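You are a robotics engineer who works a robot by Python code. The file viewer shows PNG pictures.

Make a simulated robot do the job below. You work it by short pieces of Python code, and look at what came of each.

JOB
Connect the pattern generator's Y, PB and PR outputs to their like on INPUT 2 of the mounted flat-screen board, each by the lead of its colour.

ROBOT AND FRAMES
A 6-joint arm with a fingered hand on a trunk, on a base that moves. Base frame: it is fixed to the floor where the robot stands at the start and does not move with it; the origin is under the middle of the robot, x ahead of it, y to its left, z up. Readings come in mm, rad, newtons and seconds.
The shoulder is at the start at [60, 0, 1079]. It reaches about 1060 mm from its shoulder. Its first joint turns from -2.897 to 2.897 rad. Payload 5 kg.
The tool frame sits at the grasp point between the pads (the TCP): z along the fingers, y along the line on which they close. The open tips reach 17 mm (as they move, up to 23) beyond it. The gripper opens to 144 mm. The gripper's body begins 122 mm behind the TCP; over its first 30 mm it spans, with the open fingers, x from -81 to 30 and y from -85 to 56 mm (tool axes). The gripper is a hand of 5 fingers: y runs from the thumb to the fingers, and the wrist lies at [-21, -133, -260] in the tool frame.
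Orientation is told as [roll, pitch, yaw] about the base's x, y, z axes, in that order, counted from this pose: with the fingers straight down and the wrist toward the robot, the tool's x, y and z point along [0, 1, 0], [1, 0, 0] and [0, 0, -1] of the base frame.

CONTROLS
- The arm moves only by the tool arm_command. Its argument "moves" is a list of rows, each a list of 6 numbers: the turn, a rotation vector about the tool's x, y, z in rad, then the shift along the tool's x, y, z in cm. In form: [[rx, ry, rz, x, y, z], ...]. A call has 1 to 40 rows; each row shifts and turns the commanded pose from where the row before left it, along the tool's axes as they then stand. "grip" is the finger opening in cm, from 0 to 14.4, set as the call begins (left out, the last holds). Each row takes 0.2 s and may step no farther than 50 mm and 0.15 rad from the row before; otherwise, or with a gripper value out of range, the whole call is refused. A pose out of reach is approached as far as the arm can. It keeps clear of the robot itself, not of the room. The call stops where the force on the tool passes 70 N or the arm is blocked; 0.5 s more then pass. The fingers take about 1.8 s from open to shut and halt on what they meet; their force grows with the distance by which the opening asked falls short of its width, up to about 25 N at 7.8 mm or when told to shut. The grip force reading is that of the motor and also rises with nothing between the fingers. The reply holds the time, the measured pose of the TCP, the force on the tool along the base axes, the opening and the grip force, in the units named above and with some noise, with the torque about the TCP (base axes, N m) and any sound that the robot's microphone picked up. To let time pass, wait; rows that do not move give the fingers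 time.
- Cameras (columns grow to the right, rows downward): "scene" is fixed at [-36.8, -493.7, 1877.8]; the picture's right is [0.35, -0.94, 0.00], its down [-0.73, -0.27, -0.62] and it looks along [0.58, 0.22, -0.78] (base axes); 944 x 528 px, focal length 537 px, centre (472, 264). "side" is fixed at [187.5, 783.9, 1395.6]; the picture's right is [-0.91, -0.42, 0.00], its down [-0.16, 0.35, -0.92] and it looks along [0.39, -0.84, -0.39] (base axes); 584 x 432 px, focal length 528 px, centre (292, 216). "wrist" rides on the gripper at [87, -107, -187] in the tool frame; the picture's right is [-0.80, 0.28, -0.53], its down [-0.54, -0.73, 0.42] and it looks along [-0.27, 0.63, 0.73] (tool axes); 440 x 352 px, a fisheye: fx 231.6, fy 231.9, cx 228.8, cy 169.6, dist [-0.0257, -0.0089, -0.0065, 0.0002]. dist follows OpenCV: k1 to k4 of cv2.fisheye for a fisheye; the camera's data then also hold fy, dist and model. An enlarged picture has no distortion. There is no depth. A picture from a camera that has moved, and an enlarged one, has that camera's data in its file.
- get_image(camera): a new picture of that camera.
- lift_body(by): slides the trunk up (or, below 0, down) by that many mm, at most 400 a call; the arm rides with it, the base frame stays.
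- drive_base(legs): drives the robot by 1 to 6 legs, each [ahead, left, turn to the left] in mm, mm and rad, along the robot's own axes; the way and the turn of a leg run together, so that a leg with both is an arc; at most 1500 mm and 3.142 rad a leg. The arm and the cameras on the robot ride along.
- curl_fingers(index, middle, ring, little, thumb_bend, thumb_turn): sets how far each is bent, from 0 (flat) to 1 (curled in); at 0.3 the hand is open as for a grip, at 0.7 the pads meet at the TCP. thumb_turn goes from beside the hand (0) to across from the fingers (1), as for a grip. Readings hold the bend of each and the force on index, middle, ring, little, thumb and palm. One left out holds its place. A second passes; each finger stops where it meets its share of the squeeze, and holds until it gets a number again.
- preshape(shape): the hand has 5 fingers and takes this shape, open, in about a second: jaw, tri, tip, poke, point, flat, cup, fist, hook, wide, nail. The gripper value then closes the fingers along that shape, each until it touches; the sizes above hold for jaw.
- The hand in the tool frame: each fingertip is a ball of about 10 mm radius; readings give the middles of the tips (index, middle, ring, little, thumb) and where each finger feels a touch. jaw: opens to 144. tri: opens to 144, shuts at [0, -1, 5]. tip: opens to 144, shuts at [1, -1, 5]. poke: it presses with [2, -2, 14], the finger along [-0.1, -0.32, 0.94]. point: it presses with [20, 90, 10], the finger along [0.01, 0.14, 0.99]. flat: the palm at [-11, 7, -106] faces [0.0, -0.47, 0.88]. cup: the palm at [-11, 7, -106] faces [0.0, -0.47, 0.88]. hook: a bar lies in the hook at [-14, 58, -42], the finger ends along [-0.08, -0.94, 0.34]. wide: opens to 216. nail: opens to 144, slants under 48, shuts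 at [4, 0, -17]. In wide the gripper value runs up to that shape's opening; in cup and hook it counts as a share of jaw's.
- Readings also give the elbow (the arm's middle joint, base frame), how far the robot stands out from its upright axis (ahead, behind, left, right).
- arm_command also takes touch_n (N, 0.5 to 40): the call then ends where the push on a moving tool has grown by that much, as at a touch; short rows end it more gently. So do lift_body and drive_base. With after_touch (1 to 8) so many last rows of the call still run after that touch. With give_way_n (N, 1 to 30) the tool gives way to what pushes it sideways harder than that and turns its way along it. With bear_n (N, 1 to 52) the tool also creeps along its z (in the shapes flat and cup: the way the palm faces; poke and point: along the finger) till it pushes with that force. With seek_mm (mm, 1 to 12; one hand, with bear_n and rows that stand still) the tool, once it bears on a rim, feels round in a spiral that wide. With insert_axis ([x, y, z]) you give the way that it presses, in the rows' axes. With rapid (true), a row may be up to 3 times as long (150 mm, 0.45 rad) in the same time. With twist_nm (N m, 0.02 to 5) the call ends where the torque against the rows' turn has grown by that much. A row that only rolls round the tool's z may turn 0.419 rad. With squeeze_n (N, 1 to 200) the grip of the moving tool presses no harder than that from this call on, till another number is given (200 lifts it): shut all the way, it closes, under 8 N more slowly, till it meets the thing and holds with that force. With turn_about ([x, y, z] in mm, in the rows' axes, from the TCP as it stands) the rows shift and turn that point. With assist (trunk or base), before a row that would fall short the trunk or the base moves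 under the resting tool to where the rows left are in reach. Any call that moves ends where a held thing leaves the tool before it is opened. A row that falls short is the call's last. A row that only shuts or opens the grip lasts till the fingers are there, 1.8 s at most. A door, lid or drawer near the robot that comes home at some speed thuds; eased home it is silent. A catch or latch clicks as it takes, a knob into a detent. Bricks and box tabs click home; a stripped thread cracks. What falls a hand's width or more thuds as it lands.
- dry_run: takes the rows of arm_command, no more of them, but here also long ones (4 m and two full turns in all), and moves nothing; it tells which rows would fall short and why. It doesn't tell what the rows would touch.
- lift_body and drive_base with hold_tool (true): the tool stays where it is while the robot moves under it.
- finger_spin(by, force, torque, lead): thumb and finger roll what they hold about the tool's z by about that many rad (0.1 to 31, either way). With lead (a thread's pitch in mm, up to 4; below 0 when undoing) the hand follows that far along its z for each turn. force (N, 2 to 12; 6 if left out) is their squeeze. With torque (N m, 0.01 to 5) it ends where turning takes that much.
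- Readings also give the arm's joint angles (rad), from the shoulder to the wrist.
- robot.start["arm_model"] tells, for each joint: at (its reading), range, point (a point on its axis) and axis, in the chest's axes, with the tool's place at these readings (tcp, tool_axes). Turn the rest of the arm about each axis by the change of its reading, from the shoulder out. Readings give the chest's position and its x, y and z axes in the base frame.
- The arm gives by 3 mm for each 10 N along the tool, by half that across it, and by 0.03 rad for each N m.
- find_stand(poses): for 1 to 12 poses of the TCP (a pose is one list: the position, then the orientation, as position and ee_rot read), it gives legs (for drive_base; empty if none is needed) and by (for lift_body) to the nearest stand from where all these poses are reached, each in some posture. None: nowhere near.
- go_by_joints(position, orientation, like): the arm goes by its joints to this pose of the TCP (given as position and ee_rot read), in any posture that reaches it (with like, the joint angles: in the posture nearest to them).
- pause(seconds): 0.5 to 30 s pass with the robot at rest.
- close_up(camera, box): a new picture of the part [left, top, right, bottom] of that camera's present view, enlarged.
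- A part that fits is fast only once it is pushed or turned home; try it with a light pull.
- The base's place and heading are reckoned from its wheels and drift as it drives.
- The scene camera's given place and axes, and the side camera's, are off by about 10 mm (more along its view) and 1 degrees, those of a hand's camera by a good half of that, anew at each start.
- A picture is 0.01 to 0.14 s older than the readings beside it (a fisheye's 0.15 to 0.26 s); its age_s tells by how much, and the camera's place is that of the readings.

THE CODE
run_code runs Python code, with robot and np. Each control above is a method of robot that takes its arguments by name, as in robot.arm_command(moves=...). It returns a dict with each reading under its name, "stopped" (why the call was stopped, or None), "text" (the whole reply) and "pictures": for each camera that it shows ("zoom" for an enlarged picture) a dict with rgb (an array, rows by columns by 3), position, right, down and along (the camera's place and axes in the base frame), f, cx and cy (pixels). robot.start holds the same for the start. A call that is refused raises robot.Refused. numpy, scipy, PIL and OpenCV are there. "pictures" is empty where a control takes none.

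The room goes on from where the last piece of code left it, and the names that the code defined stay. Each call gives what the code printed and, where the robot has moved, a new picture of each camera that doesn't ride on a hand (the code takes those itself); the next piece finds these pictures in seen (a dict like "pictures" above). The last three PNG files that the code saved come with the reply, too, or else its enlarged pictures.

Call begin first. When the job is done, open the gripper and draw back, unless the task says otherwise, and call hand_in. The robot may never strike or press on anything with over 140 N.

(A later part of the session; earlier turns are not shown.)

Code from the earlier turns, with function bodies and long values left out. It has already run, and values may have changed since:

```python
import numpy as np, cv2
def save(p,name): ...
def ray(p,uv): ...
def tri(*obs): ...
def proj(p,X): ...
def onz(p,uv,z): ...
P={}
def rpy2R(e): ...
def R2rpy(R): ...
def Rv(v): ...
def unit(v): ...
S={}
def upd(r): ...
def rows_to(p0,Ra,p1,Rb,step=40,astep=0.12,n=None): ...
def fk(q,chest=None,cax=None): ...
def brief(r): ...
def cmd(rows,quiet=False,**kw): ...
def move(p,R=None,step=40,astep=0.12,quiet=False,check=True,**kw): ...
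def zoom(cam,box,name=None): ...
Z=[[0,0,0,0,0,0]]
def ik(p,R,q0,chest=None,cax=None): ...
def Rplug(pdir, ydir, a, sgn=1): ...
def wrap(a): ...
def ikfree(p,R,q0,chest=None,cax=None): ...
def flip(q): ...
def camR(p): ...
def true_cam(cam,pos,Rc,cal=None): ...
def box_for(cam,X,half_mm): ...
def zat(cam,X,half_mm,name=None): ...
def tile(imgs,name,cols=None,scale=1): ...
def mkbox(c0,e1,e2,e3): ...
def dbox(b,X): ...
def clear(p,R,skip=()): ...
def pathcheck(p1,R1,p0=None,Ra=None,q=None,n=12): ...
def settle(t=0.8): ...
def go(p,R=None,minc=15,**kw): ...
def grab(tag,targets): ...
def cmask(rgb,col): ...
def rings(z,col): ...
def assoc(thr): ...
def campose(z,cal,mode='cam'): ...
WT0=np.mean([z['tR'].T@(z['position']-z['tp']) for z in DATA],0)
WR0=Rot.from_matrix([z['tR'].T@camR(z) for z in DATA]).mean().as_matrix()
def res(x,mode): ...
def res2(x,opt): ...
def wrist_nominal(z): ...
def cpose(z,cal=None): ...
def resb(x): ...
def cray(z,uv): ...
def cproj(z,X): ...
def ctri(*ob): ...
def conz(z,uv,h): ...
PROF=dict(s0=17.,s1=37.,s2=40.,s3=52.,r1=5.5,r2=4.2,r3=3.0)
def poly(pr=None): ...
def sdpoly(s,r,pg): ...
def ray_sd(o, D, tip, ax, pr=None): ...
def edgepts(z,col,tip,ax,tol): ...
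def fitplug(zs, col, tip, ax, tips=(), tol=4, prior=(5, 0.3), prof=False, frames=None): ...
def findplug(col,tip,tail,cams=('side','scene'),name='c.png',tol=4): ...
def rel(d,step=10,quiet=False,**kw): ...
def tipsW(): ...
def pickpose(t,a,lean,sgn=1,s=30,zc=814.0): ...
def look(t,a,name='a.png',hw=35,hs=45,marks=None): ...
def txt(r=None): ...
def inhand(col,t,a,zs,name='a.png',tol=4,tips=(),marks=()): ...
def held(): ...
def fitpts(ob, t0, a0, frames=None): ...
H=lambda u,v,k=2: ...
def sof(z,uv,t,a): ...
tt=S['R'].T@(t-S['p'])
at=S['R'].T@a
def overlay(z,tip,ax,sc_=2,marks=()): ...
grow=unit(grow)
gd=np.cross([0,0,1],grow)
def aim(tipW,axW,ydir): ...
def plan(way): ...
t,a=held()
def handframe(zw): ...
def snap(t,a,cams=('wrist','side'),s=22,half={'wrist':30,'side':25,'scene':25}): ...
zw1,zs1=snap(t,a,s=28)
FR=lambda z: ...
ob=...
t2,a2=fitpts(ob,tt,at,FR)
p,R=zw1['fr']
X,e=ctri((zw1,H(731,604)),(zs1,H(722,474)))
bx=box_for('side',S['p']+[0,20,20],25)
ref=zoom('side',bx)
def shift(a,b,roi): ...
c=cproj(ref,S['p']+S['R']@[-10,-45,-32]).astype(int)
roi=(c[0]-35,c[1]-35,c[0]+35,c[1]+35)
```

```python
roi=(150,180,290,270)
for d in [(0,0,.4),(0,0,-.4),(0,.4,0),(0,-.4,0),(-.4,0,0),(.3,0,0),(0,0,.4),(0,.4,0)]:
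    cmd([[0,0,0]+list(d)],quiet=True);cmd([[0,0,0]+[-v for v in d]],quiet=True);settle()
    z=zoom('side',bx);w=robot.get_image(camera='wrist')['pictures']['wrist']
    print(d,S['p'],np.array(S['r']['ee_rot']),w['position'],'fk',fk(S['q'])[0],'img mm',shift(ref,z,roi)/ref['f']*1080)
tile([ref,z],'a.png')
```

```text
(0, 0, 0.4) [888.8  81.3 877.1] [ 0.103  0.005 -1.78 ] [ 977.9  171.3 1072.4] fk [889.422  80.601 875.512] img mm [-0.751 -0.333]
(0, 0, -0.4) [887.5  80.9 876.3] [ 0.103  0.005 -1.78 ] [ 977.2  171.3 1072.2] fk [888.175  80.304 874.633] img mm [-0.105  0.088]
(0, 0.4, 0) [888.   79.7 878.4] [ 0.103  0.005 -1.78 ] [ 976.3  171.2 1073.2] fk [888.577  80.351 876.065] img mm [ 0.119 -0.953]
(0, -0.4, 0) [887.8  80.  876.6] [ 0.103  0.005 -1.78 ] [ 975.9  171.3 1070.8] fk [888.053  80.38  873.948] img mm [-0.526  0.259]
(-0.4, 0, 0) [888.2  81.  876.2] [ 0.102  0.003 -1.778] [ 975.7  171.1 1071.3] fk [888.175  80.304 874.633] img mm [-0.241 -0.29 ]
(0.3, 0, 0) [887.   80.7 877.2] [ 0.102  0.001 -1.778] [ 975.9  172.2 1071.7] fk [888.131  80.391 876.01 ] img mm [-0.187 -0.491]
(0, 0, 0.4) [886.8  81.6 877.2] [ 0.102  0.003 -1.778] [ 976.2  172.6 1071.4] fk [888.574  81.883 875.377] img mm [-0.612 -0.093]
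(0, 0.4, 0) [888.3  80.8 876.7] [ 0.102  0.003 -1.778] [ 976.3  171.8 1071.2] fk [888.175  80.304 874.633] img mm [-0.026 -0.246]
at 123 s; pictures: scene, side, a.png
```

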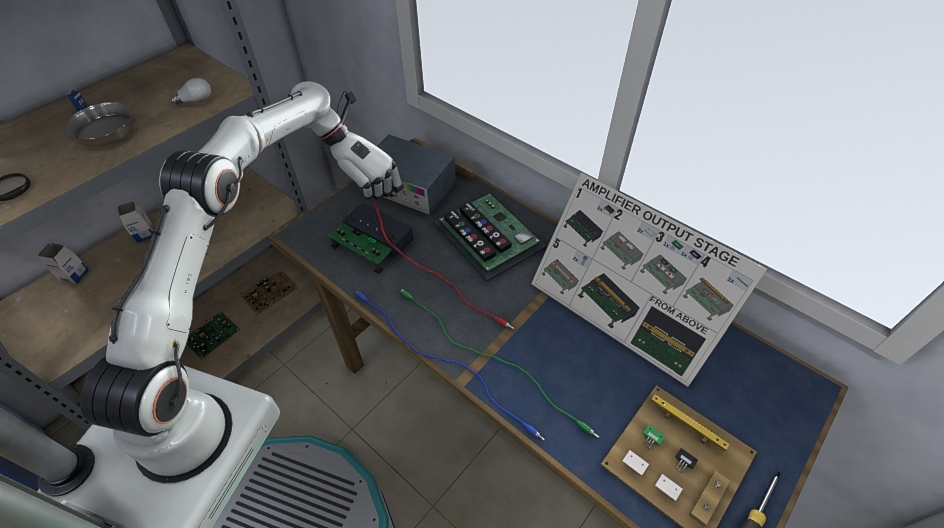

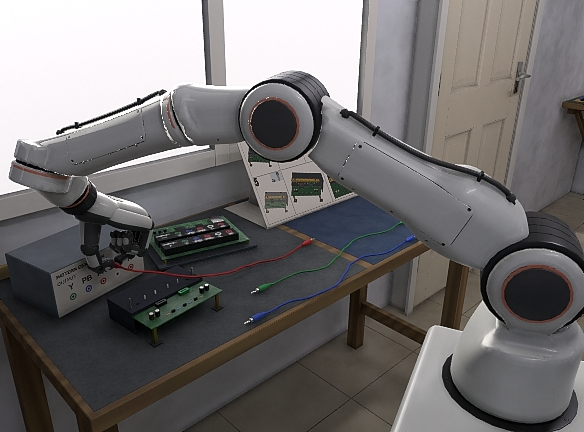

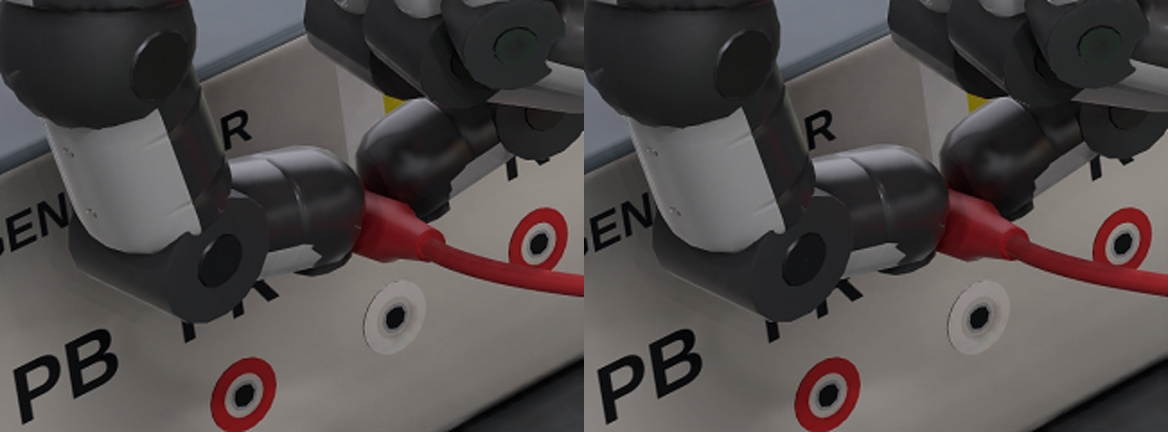

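```python
tt=np.array([33.6,-1.,-2.8]);at=unit([.984,0,.177])
way=[([845,50,910],rpy2R([.1,.4,-1.05]))];plan(way)
go(*way[0],step=15,astep=.06)
t,a=held();zw2,zs2=snap(t,a,s=26)
tile([zw2],'a.png',scale=2);tile([zs2],'b.png',scale=2)
```

```text
[845  50 910] ((32.4, 'gen', 'tip_'), array([ 0.15,  0.66,  0.  ,  1.33, -0.47,  1.09,  0.75]), 'min|q6|', 1.09, 'inlim', True, np.float64(0.0))
t 126.7 stop None p [843.1  50.7 909.7] rpy [ 0.104  0.399 -1.042] F [0.3 0.7 0. ] T [-0.02 -0.01 -0.01] gap 3.1 gf 16.2 ff [13.6, 0.1, 0.0, 0.1, 15.0, 0.0]
at 127 s; pictures: scene, side, a.png, b.png
```

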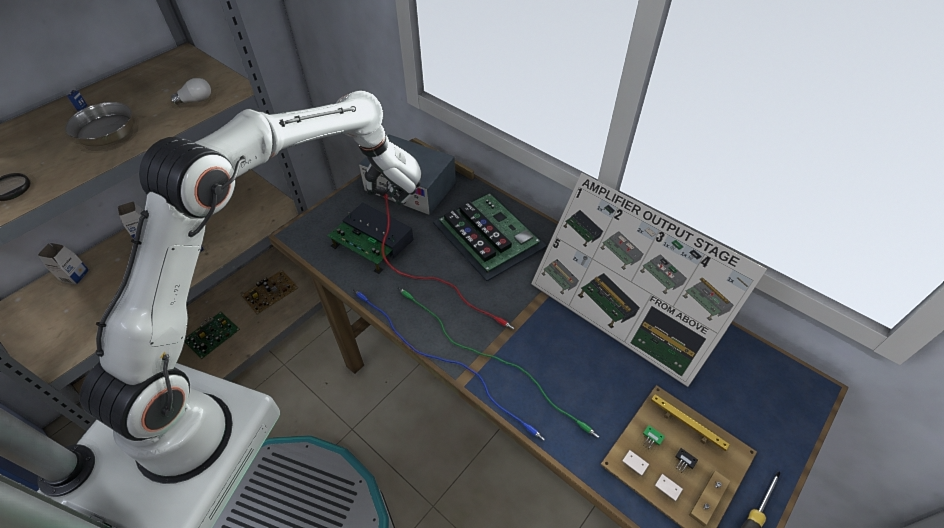

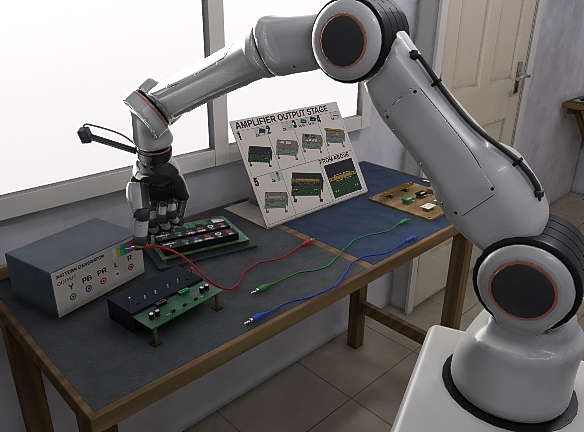

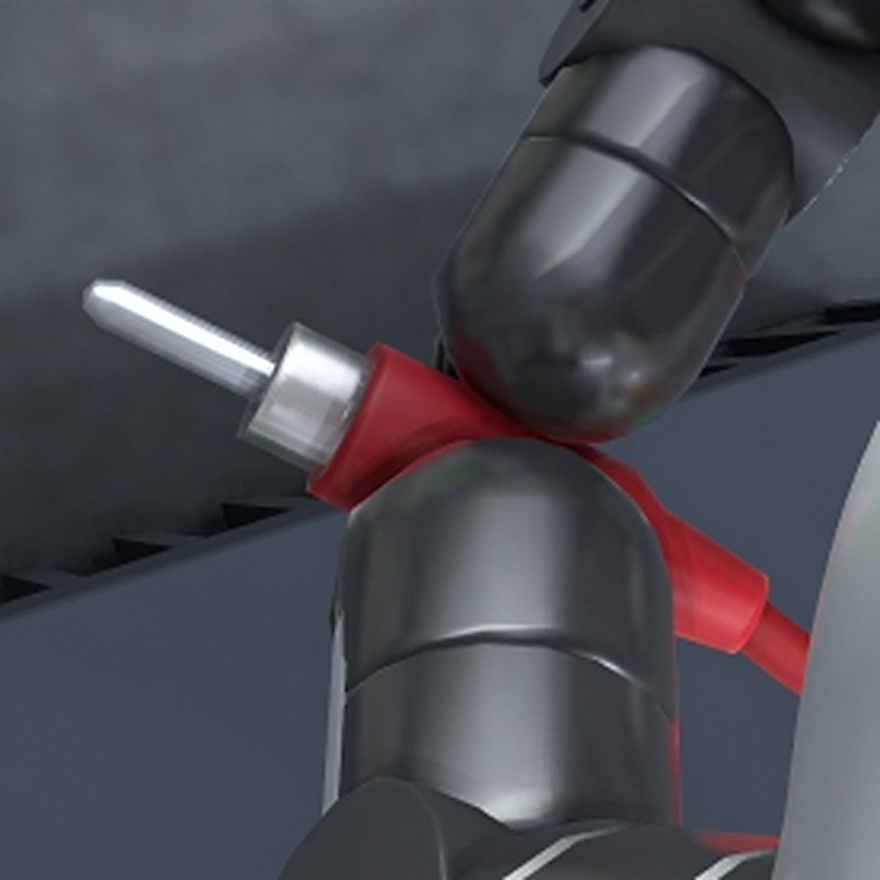

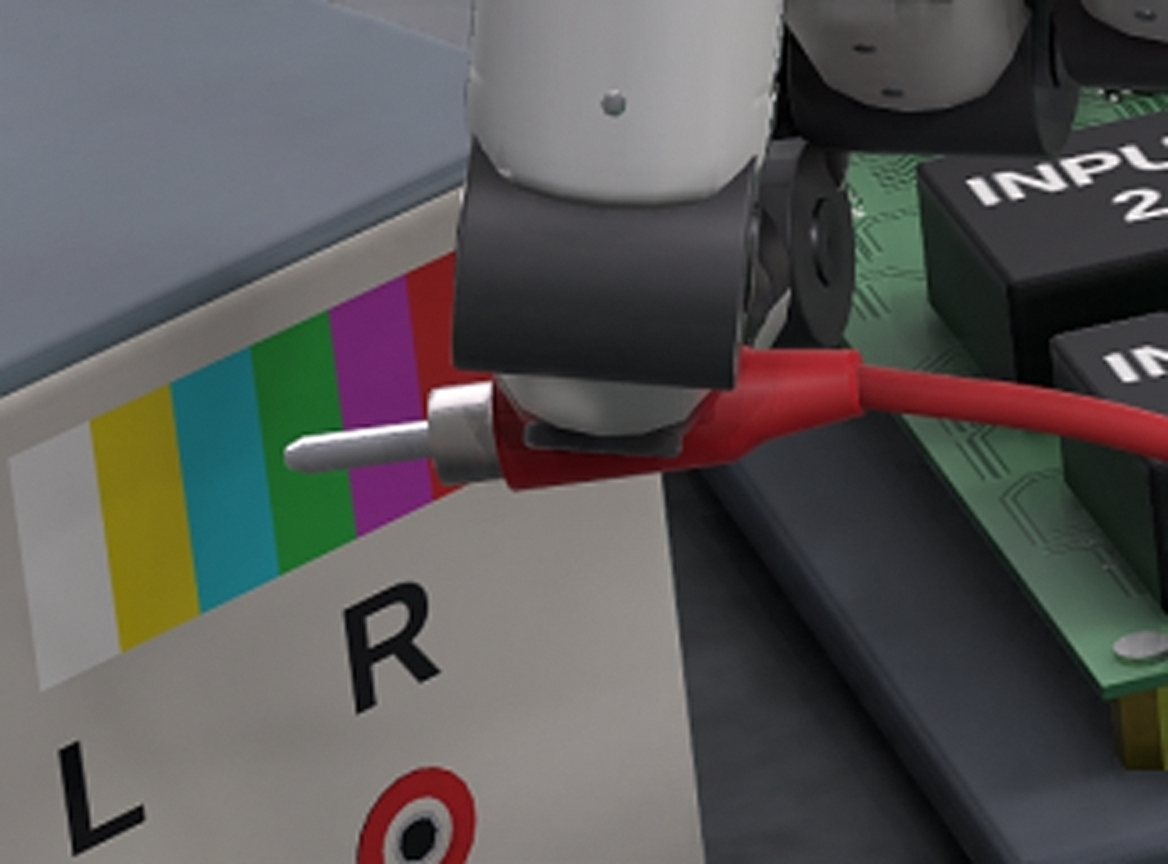

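```python
p,R=zw2['fr']
X0,e0=ctri((zw2,H(86,293)),(zs2,H(285,457)));X1,e1=ctri((zw2,H(753,613)),(zs2,H(861,383)));X2,e2=ctri((zw2,H(267,380)),(zs2,H(433,437)))
print(R.T@(X0-p),R.T@(X1-p),np.linalg.norm(X0-X1),np.linalg.norm(X0-X2),R.T@unit(X0-X1),e0,e1,e2,p-S['p'])
print('ring check',cproj(zs2,P['gR'])*2+.5)
ob=[(zw2,H(86,293),0),(zw2,H(267,380),None),(zw2,H(753,613),None),(zs2,H(285,457),0),(zs2,H(433,437),None),(zs2,H(861,383),None),(zs1,H(722,474),None)]
t2,a2=fitpts(ob,tt,at,FR);print(t2,a2,t2-30*a2)
```

```text
[33.855 -1.646 -2.906] [-16.985  -1.381 -13.13 ] 51.85775109068795 13.564749461575381 [ 0.98  -0.005  0.197] [0.099 0.099] [0.297 0.297] [0.39 0.39] [ 0.949 -0.607  0.178]
ring check [414.514 836.716]
fit rms 0.18
[33.84  -1.644 -2.988] [ 0.982 -0.007  0.188] [ 4.374 -1.439 -8.622]
at 127 s; pictures: none, as the robot has not moved
```

```python
PROF.update(s0=19.3,s1=39.6,s2=42.6,s3=52)
tt=np.array([33.84,-1.64,-2.95]);at=unit([.982,-.006,.192])
def fuse():
    w=robot.get_image(camera='wrist')['pictures']['wrist'];r=S['r']
    w['tp']=np.array(r['position'],float);w['tR']=rpy2R(r['ee_rot']);S['p'],S['R']=handframe(w)
pg,Rg=aim(P['gPR']-7*gd,gd,grow)
way=[(pg+[0,0,55]-4*gd,Rg),(pg,Rg)];plan(way)
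go(*way[0],step=15,astep=.06);fuse()
move(pg,Rg,step=5,touch_n=3);settle();fuse();txt()
t,a=held();print('tip rel',(t-P['gPR'])@np.c_[gd,grow,[0,0,1]],a@np.c_[gd,grow,[0,0,1]])
zw=zat('wrist',t-12*a,35);zs=zat('side',t-25*a,35);zc=zat('scene',t-20*a,40)
tile([overlay(zw,t,a,1.6,marks=[P['gPR']]),overlay(zs,t,a,1.6,marks=[P['gPR'],P['gL'],P['gPB']])],'a.png');tile([overlay(zc,t,a,1.3,marks=[P['gPR']])],'b.png')
```

```text
[891.  79. 880.] ((31.6, 'gen', 'itip'), array([-0.12,  0.88,  0.  ,  1.13, -1.14,  1.48,  1.77]), 'min|q6|', 1.07, 'inlim', True, np.float64(0.0))
[895.  79. 825.] ((-1.5, 'sink', 'rpip'), array([-0.12,  0.97,  0.  ,  1.12, -1.13,  1.4 ,  1.84]), 'min|q6|', 1.4, 'inlim', True, np.float64(0.0))
t 130.9 stop None p [891.6  78.3 881.5] rpy [ 0.196 -0.003 -1.734] F [-0.3 -0.4 -0.2] T [0.   0.03 0.  ] gap 3.1 gf 15.5 ff [13.6, 0.0, 0.1, 0.1, 14.9, 0.0]
t 133.7 stop None p [896.4  78.4 822.4] rpy [ 0.194 -0.003 -1.734] F [-0.3  0.  -0.8] T [-0.01  0.02  0.  ] gap 3.1 gf 16.5 ff [13.2, 0.1, 0.1, 0.1, 15.1, 0.0]
time_s: 134.5 | position: [896.3, 78.5, 822.3] | ee_rot: [0.194, -0.001, -1.734] | wrist_force: [-0.2, 0.0, 0.0] | mean force: [0.22, 0.01, 0.39] | torque: [0.03, 0.0, 0.02] | finger_gap: 2.9 | grip_force: 15.9 | finger forces: [12.7, 0.1, 0.0, 0.0, 14.6, 0.0] | fingertips: [[4.9, 11.1, -15.9], [-12.2, -3.5, -82.8], [-35.5, -5.4, -92.6], [-52.8, -7.1, -99.5], [2.9, -13.5, -18.5]] | touch: [[-1.9, 2.8, -7.9], -, -, -, [1.0, -6.2, -9.7]]
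tip rel [-4.807 -0.073 -1.48 ] [1.    0.004 0.001]
at 135 s; pictures: scene, side, a.png, b.png
```

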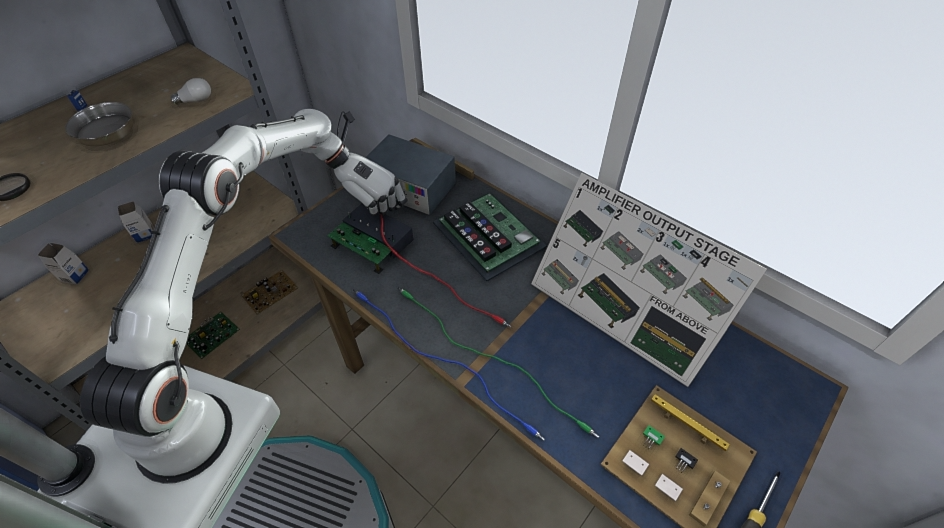

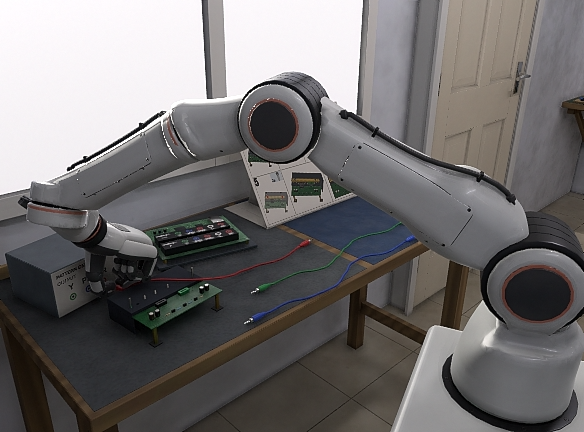

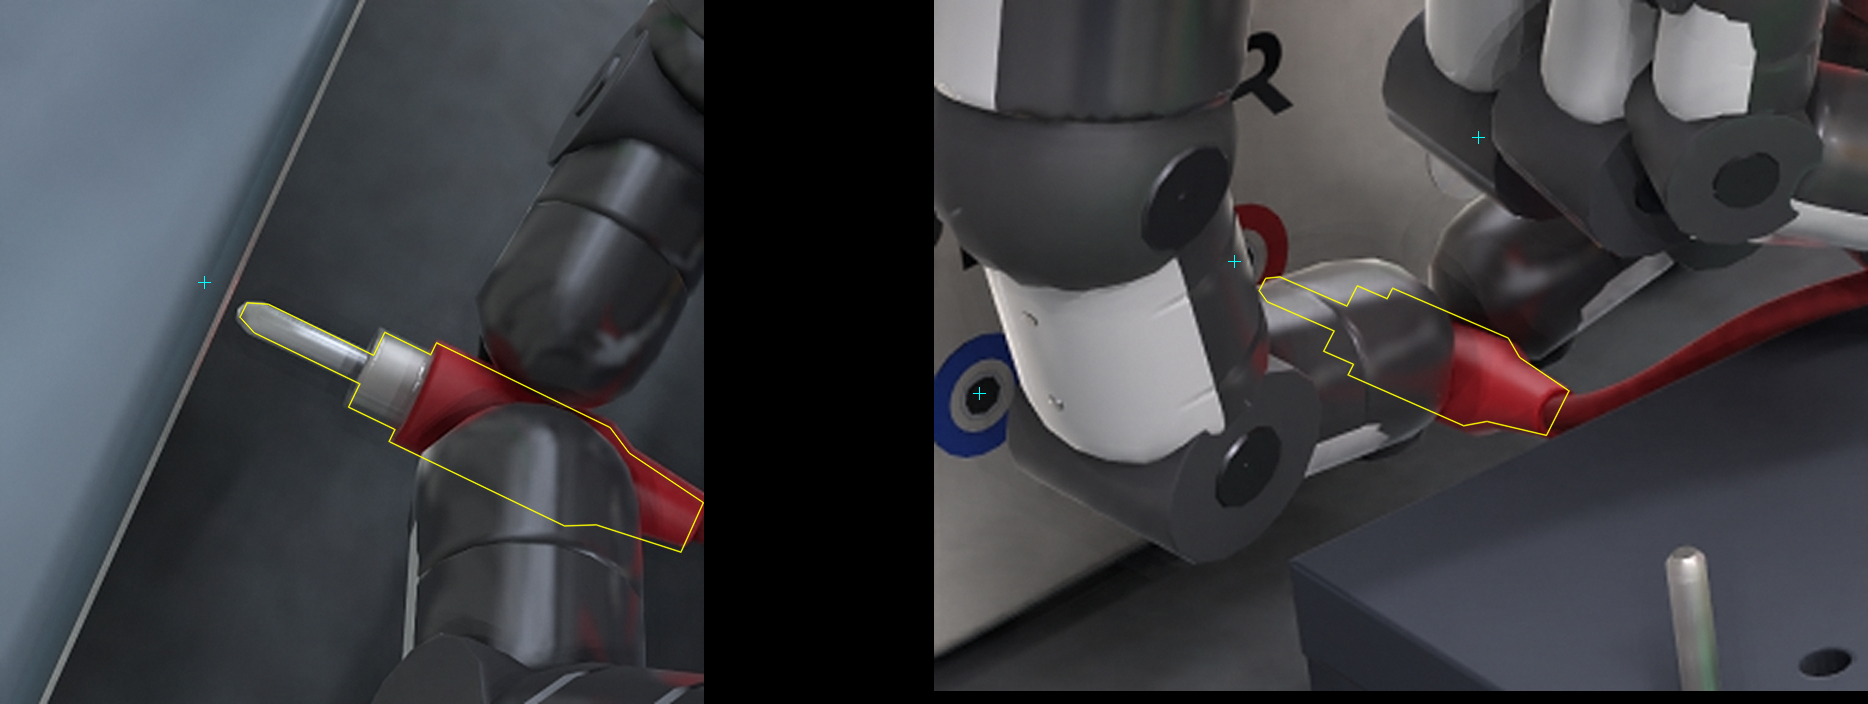

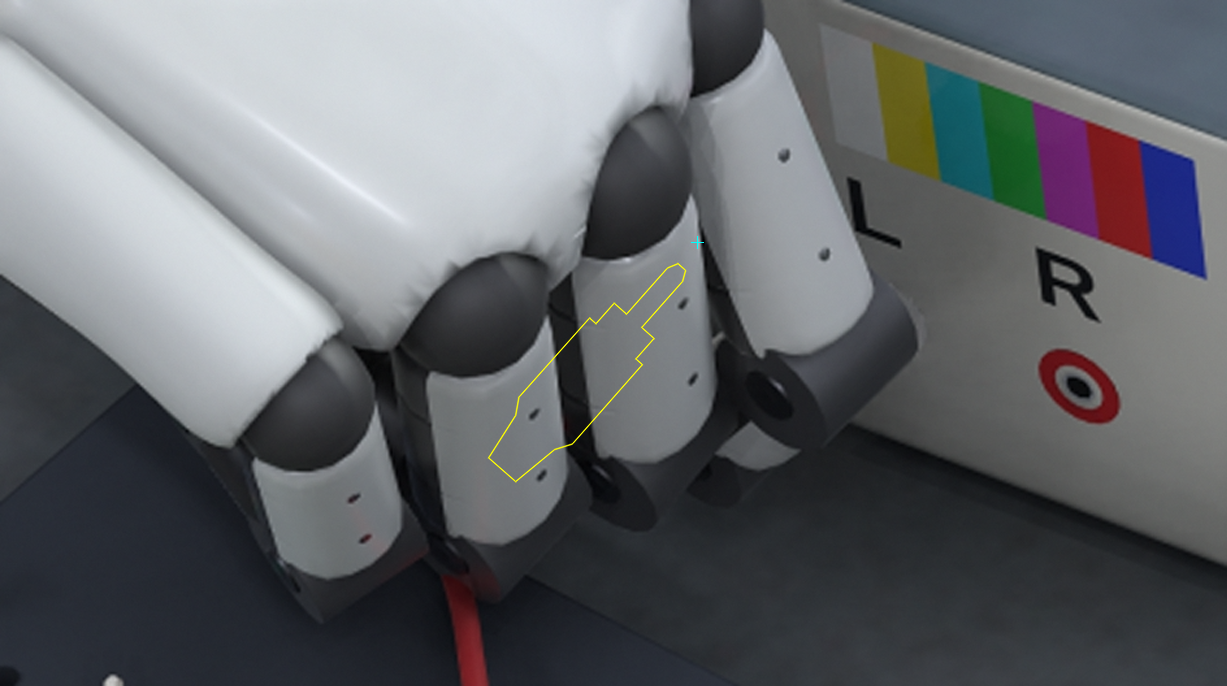

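```python
GB=np.c_[gd,grow,[0,0,1]]
def err(sock,B):
    t,a=held();e=(t-P[sock])@B;print('tip rel',np.round(e,2),'axis',a@B);return e
def align(sock,B,dist,tol=.45,n=4):
    for i in range(n):
        e=err(sock,B);d=np.array([-dist-e[0],-e[1],-e[2]])
        if np.hypot(d[1],d[2])<tol and abs(d[0])<1.5: break
        rel(B@d*.85,step=2,quiet=True,touch_n=3);settle(.6);fuse()
align('gPR',GB,3.5)
err('gPR',GB)
r=rel(gd*9,step=.75,touch_n=3,quiet=True);txt(r);settle(.6);fuse();txt();err('gPR',GB)
t,a=held();look(t,a,marks=[P['gPR']],hs=35);
```

```text
tip rel [-4.81 -0.07 -1.48] axis [1.    0.004 0.001]
tip rel [-5.69  1.1  -1.15] axis [1.    0.005 0.   ]
tip rel [-2.26 -0.6   0.92] axis [1.    0.005 0.001]
tip rel [-4.65 -0.53  0.2 ] axis [ 1.     0.006 -0.   ]
tip rel [-3.05  0.02  0.01] axis [1.    0.004 0.002]
time_s: 143.2 | position: [905.5, 77.3, 825.6] | ee_rot: [0.196, -0.003, -1.734] | wrist_force: [-0.7, -1.2, 0.3] | torque: [-0.02, -0.03, 0.01] | finger_gap: 2.7 | grip_force: 16.3 | finger forces: [13.3, 0.0, 0.0, 0.0, 14.7, 0.1] | fingertips: [[4.9, 11.1, -15.9], [-12.2, -3.5, -82.8], [-35.5, -5.4, -92.6], [-52.8, -7.1, -99.5], [2.9, -13.5, -18.5]] | touch: [[0.0, 3.7, -8.8], -, -, -, [0.9, -6.4, -9.8]] | stopped in row 12: the force on the tool changed by as much as was asked; the commanded pose now lies on the row's line, as far along as the tool got
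time_s: 143.8 | position: [905.3, 76.9, 825.0] | ee_rot: [0.196, -0.001, -1.734] | wrist_force: [-0.3, 0.2, 0.6] | mean force: [-0.55, -0.07, 1.01] | torque: [-0.02, -0.05, 0.01] | finger_gap: 2.7 | grip_force: 16.1 | finger forces: [13.5, 0.1, 0.0, 0.0, 14.6, 0.0] | fingertips: [[4.9, 11.1, -15.9], [-12.2, -3.5, -82.8], [-35.5, -5.4, -92.6], [-52.8, -7.1, -99.5], [2.9, -13.5, -18.5]] | touch: [[0.1, 4.3, -8.7], -, -, -, [-0.4, -5.1, -9.9]]
tip rel [4.35 0.25 0.4 ] axis [1.    0.006 0.002]
at 144 s; pictures: scene, side, a.png
```

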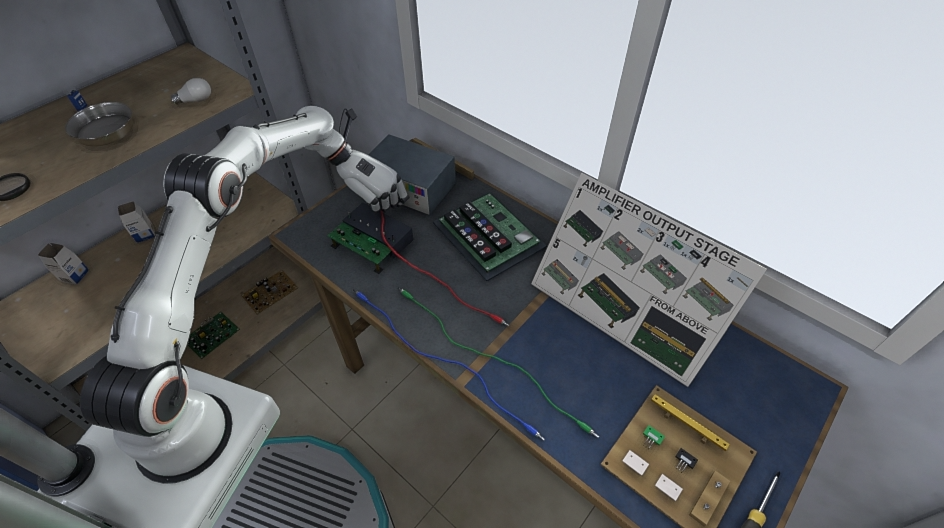

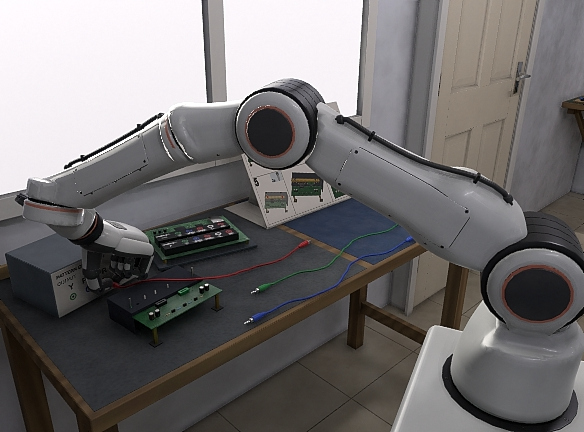

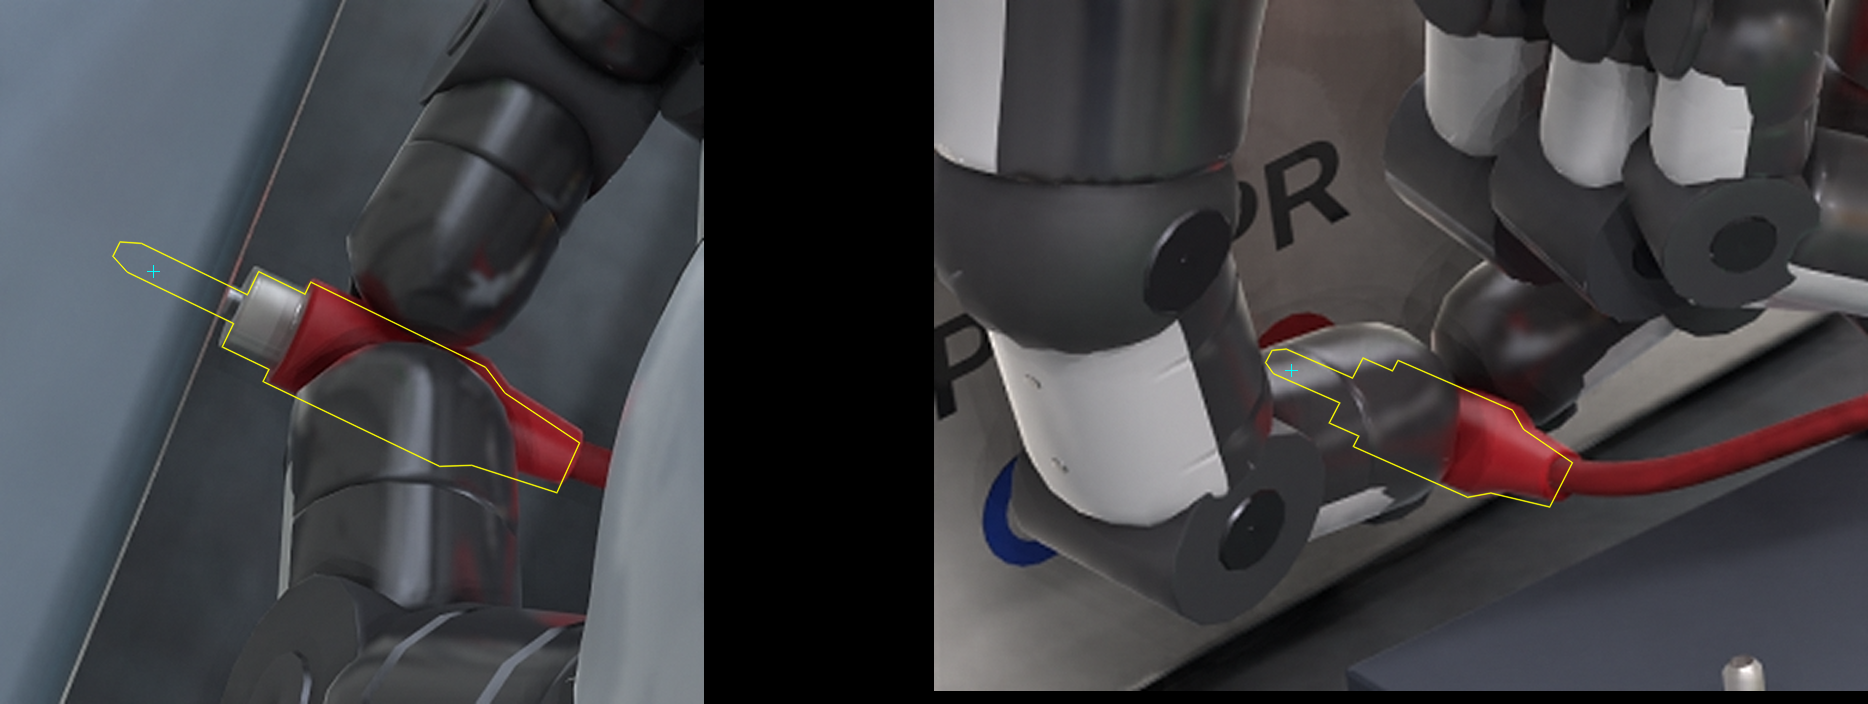

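```python
def push(sock,B,dist,tn=12,step=.75):
    r=rel(B[:,0]*dist,step=step,touch_n=tn,quiet=True);st=r['stopped'];snd=[l for l in r['text'].split('\n') if 'sound' in l.lower() or 'click' in l.lower() or 'heard' in l.lower()]
    settle(.6);fuse();r=S['r'];t,a=held()
    print('stop' if st else 'done',snd,'tip',np.round((t-P[sock])@B,2),'F',np.round(np.array(r['mean force'])@B,1),'T',r['torque'],'ff',r['finger forces'],'touch',r.get('touch'))
    return (t-P[sock])@B,np.array(r['mean force'])@B
for i in range(3):
    e,F=push('gPR',GB,2.5,tn=10)
    if F[0]<-12: break
t,a=held();look(t,a,marks=[P['gPR']],hs=35);
```

```text
done [] tip [ 4.73  0.64 -0.1 ] F [-3.7  0.5  0.6] T [0.02, -0.02, 0.0] ff [13.6, 0.0, 0.0, 0.0, 14.8, 0.0] touch [[0.3, 3.9, -9.7], None, None, None, [0.8, -4.9, -10.0]]
done [] tip [ 8.11  0.23 -0.43] F [-3.8  0.9  1.1] T [0.03, -0.03, -0.02] ff [14.8, 0.0, 0.1, 0.0, 15.4, 0.1] touch [[-0.2, 4.5, -8.6], None, None, None, [0.5, -4.9, -10.2]]
done [] tip [ 8.72 -0.37 -0.7 ] F [-6.7  1.1  1.7] T [0.01, -0.08, 0.01] ff [15.4, 0.0, 0.0, 0.0, 15.7, 0.1] touch [[-0.5, 4.3, -9.2], None, None, None, [-1.7, -4.5, -9.6]]
at 149 s; pictures: scene, side, a.png
```

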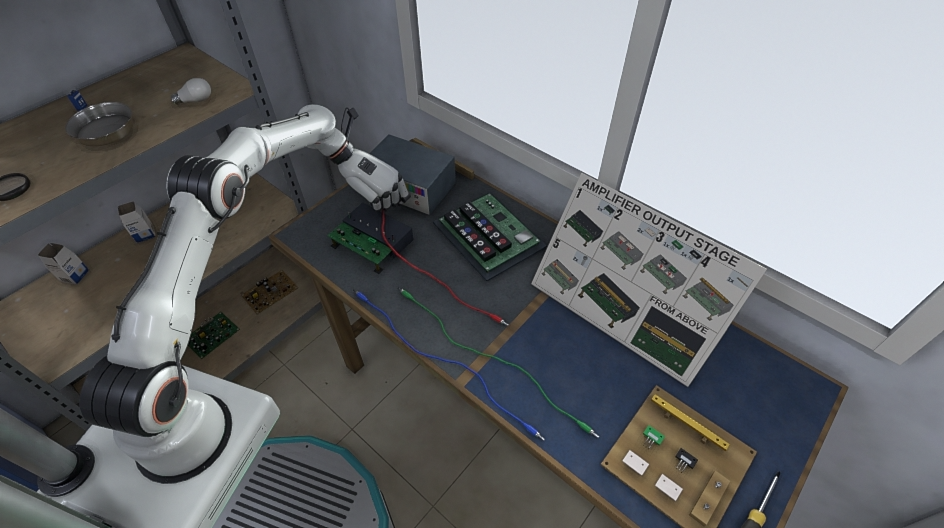

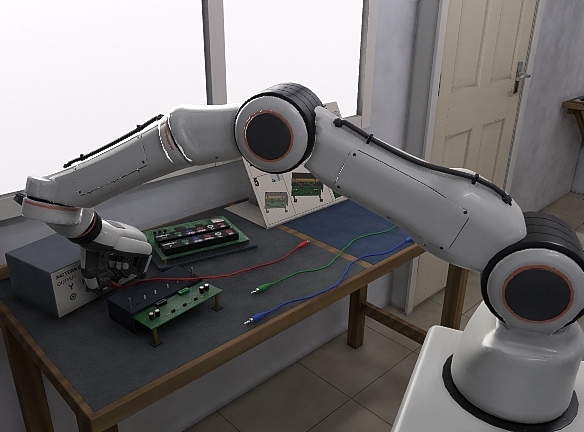

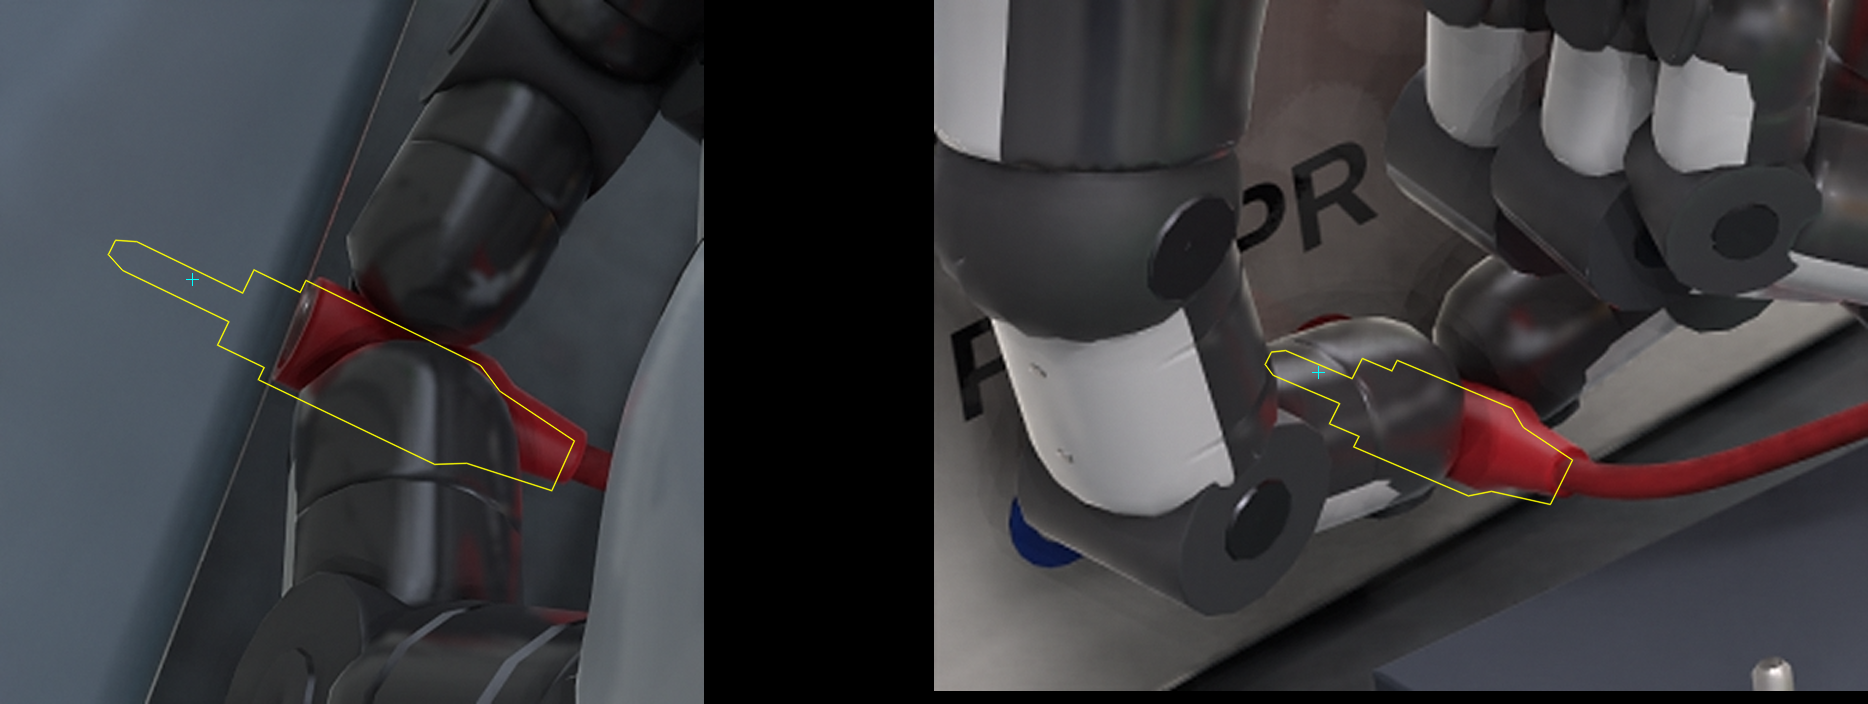

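```python
for i in range(5):
    e,F=push('gPR',GB,2.0,tn=8)
    if F[0]<-15 or e[0]>17: break
t,a=held();look(t,a,marks=[P['gPR']],hs=35);txt()
```

```text
done [] tip [11.36  0.84 -0.83] F [-8.4  0.4  1.6] T [0.02, -0.1, -0.02] ff [14.4, 0.0, 0.0, 0.1, 15.7, 0.0] touch [[0.7, 3.9, -11.1], None, None, None, [-0.6, -5.3, -9.2]]
done [] tip [12.89 -1.24 -0.26] F [-10.9   1.1   1.3] T [-0.03, -0.13, 0.03] ff [14.5, 0.1, 0.1, 0.0, 14.9, 0.0] touch [[1.2, 4.4, -10.1], None, None, None, [-0.6, -5.5, -11.7]]
done [] tip [13.46  0.28  0.01] F [-11.8   1.3   1.4] T [-0.04, -0.16, -0.05] ff [14.7, 0.0, 0.1, 0.1, 14.1, 0.0] touch [[1.4, 4.1, -10.0], None, None, None, [0.0, -4.8, -10.8]]
done ['heard: snap'] tip [16.15  0.14  0.25] F [-9.5  0.9  1.1] T [-0.05, -0.15, -0.02] ff [14.3, 0.1, 0.0, 0.0, 13.9, 0.0] touch [[1.4, 4.2, -9.7], None, None, None, [-0.5, -5.1, -10.9]]
done [] tip [18.1  0.1 -0.9] F [-11.6   0.7   1.1] T [-0.02, -0.17, -0.06] ff [14.4, 0.0, 0.1, 0.1, 14.1, 0.0] touch [[1.4, 3.8, -10.5], None, None, None, [-0.1, -4.9, -11.6]]
time_s: 156.5 | position: [919.4, 74.2, 823.8] | ee_rot: [0.185, 0.005, -1.729] | wrist_force: [-12.2, 0.6, 0.7] | mean force: [-11.61, 1.03, 1.11] | torque: [-0.02, -0.17, -0.06] | finger_gap: 2.1 | grip_force: 16.1 | finger forces: [14.4, 0.0, 0.1, 0.1, 14.1, 0.0] | fingertips: [[4.9, 11.1, -15.9], [-12.2, -3.5, -82.8], [-35.5, -5.4, -92.6], [-52.8, -7.1, -99.5], [3.1, -12.9, -18.2]] | touch: [[1.4, 3.8, -10.5], -, -, -, [-0.1, -4.9, -11.6]]
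at 157 s; pictures: scene, side, a.png
```

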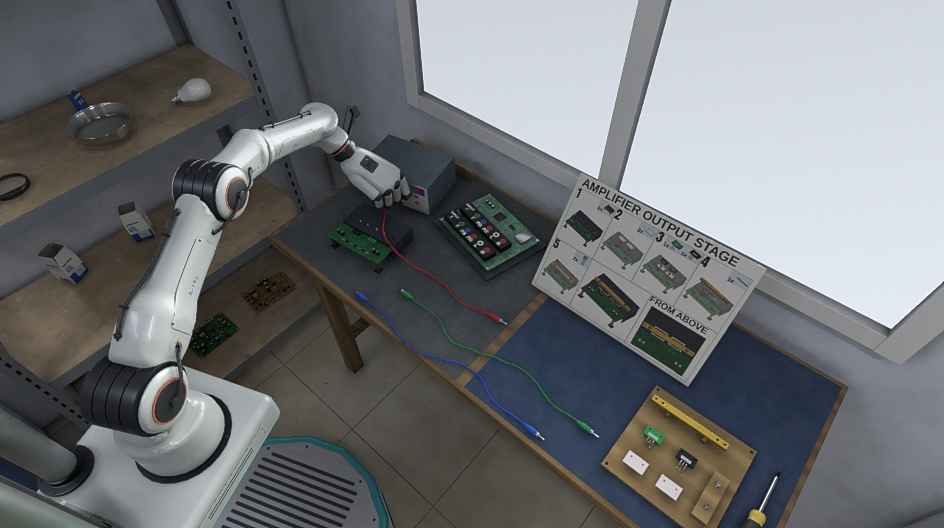

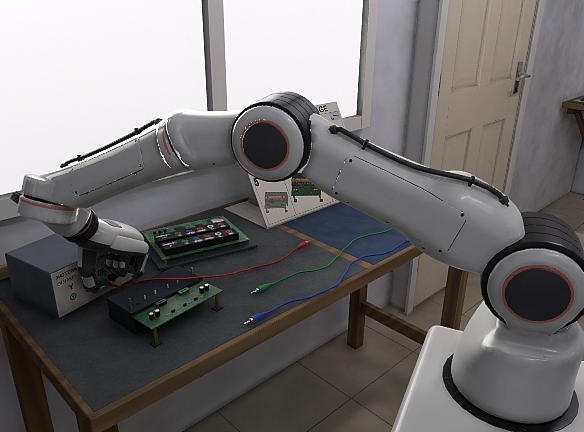

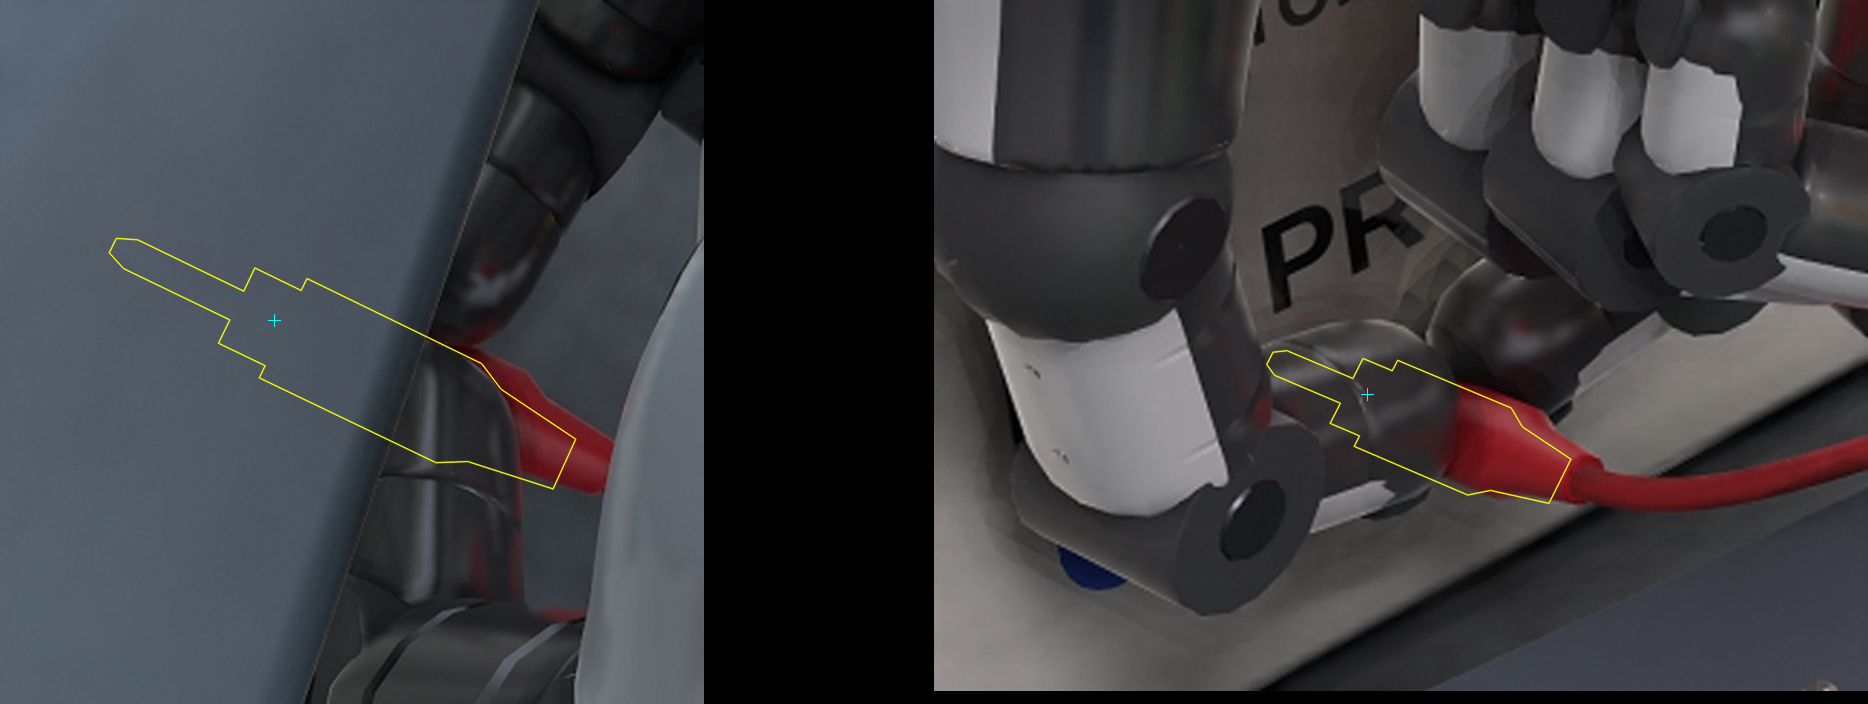

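```python
def unload(sock,B,target=0,n=6):
    for i in range(n):
        settle(.6);F=np.array(S['r']['mean force'])@B
        d=np.array([(F[0]-target)*.28,F[1]*.2,F[2]*.2]);
        print('F',np.round(F,1))
        if abs(F[0]-target)<.9: break
        rel(B@np.clip(d,-2.5,2.5),step=1,quiet=True)
unload('gPR',GB,2.5)
fuse();t,a=held();look(t,a,marks=[P['gPR']],hs=35,name='b.png')
unload('gPR',GB,0)
r=cmd(Z*5,grip=1.8,quiet=True);settle(.5);txt()
```

```text
F [-11.8   1.    0.9]
F [-5.5  0.1  0.3]
F [-1.5 -0.6 -2.2]
F [ 1.3 -0.8 -1.1]
F [ 1.4 -1.3 -0.6]
F [ 4.2 -0.1 -0.2]
F [ 4.4 -0.1 -0.9]
F [ 1.4  0.2 -0. ]
F [-2.3  1.2  0.1]
F [-0.9  1.4  0.1]
F [-0.1 -0.6  0. ]
time_s: 170.4 | position: [918.2, 73.8, 824.3] | ee_rot: [0.188, 0.006, -1.726] | wrist_force: [0.5, -1.1, -0.5] | mean force: [0.27, -0.18, -0.25] | torque: [-0.03, -0.02, -0.02] | finger_gap: 17.8 | grip_force: 0.1 | finger forces: [0.0, 0.0, 0.0, 0.0, 0.0, 0.0] | fingertips: [[4.4, 19.8, -14.6], [-11.6, -6.1, -67.4], [-34.6, -9.6, -79.3], [-52.0, -12.2, -88.0], [3.3, -19.9, -17.0]]
at 170 s; pictures: scene, side, b.png
```

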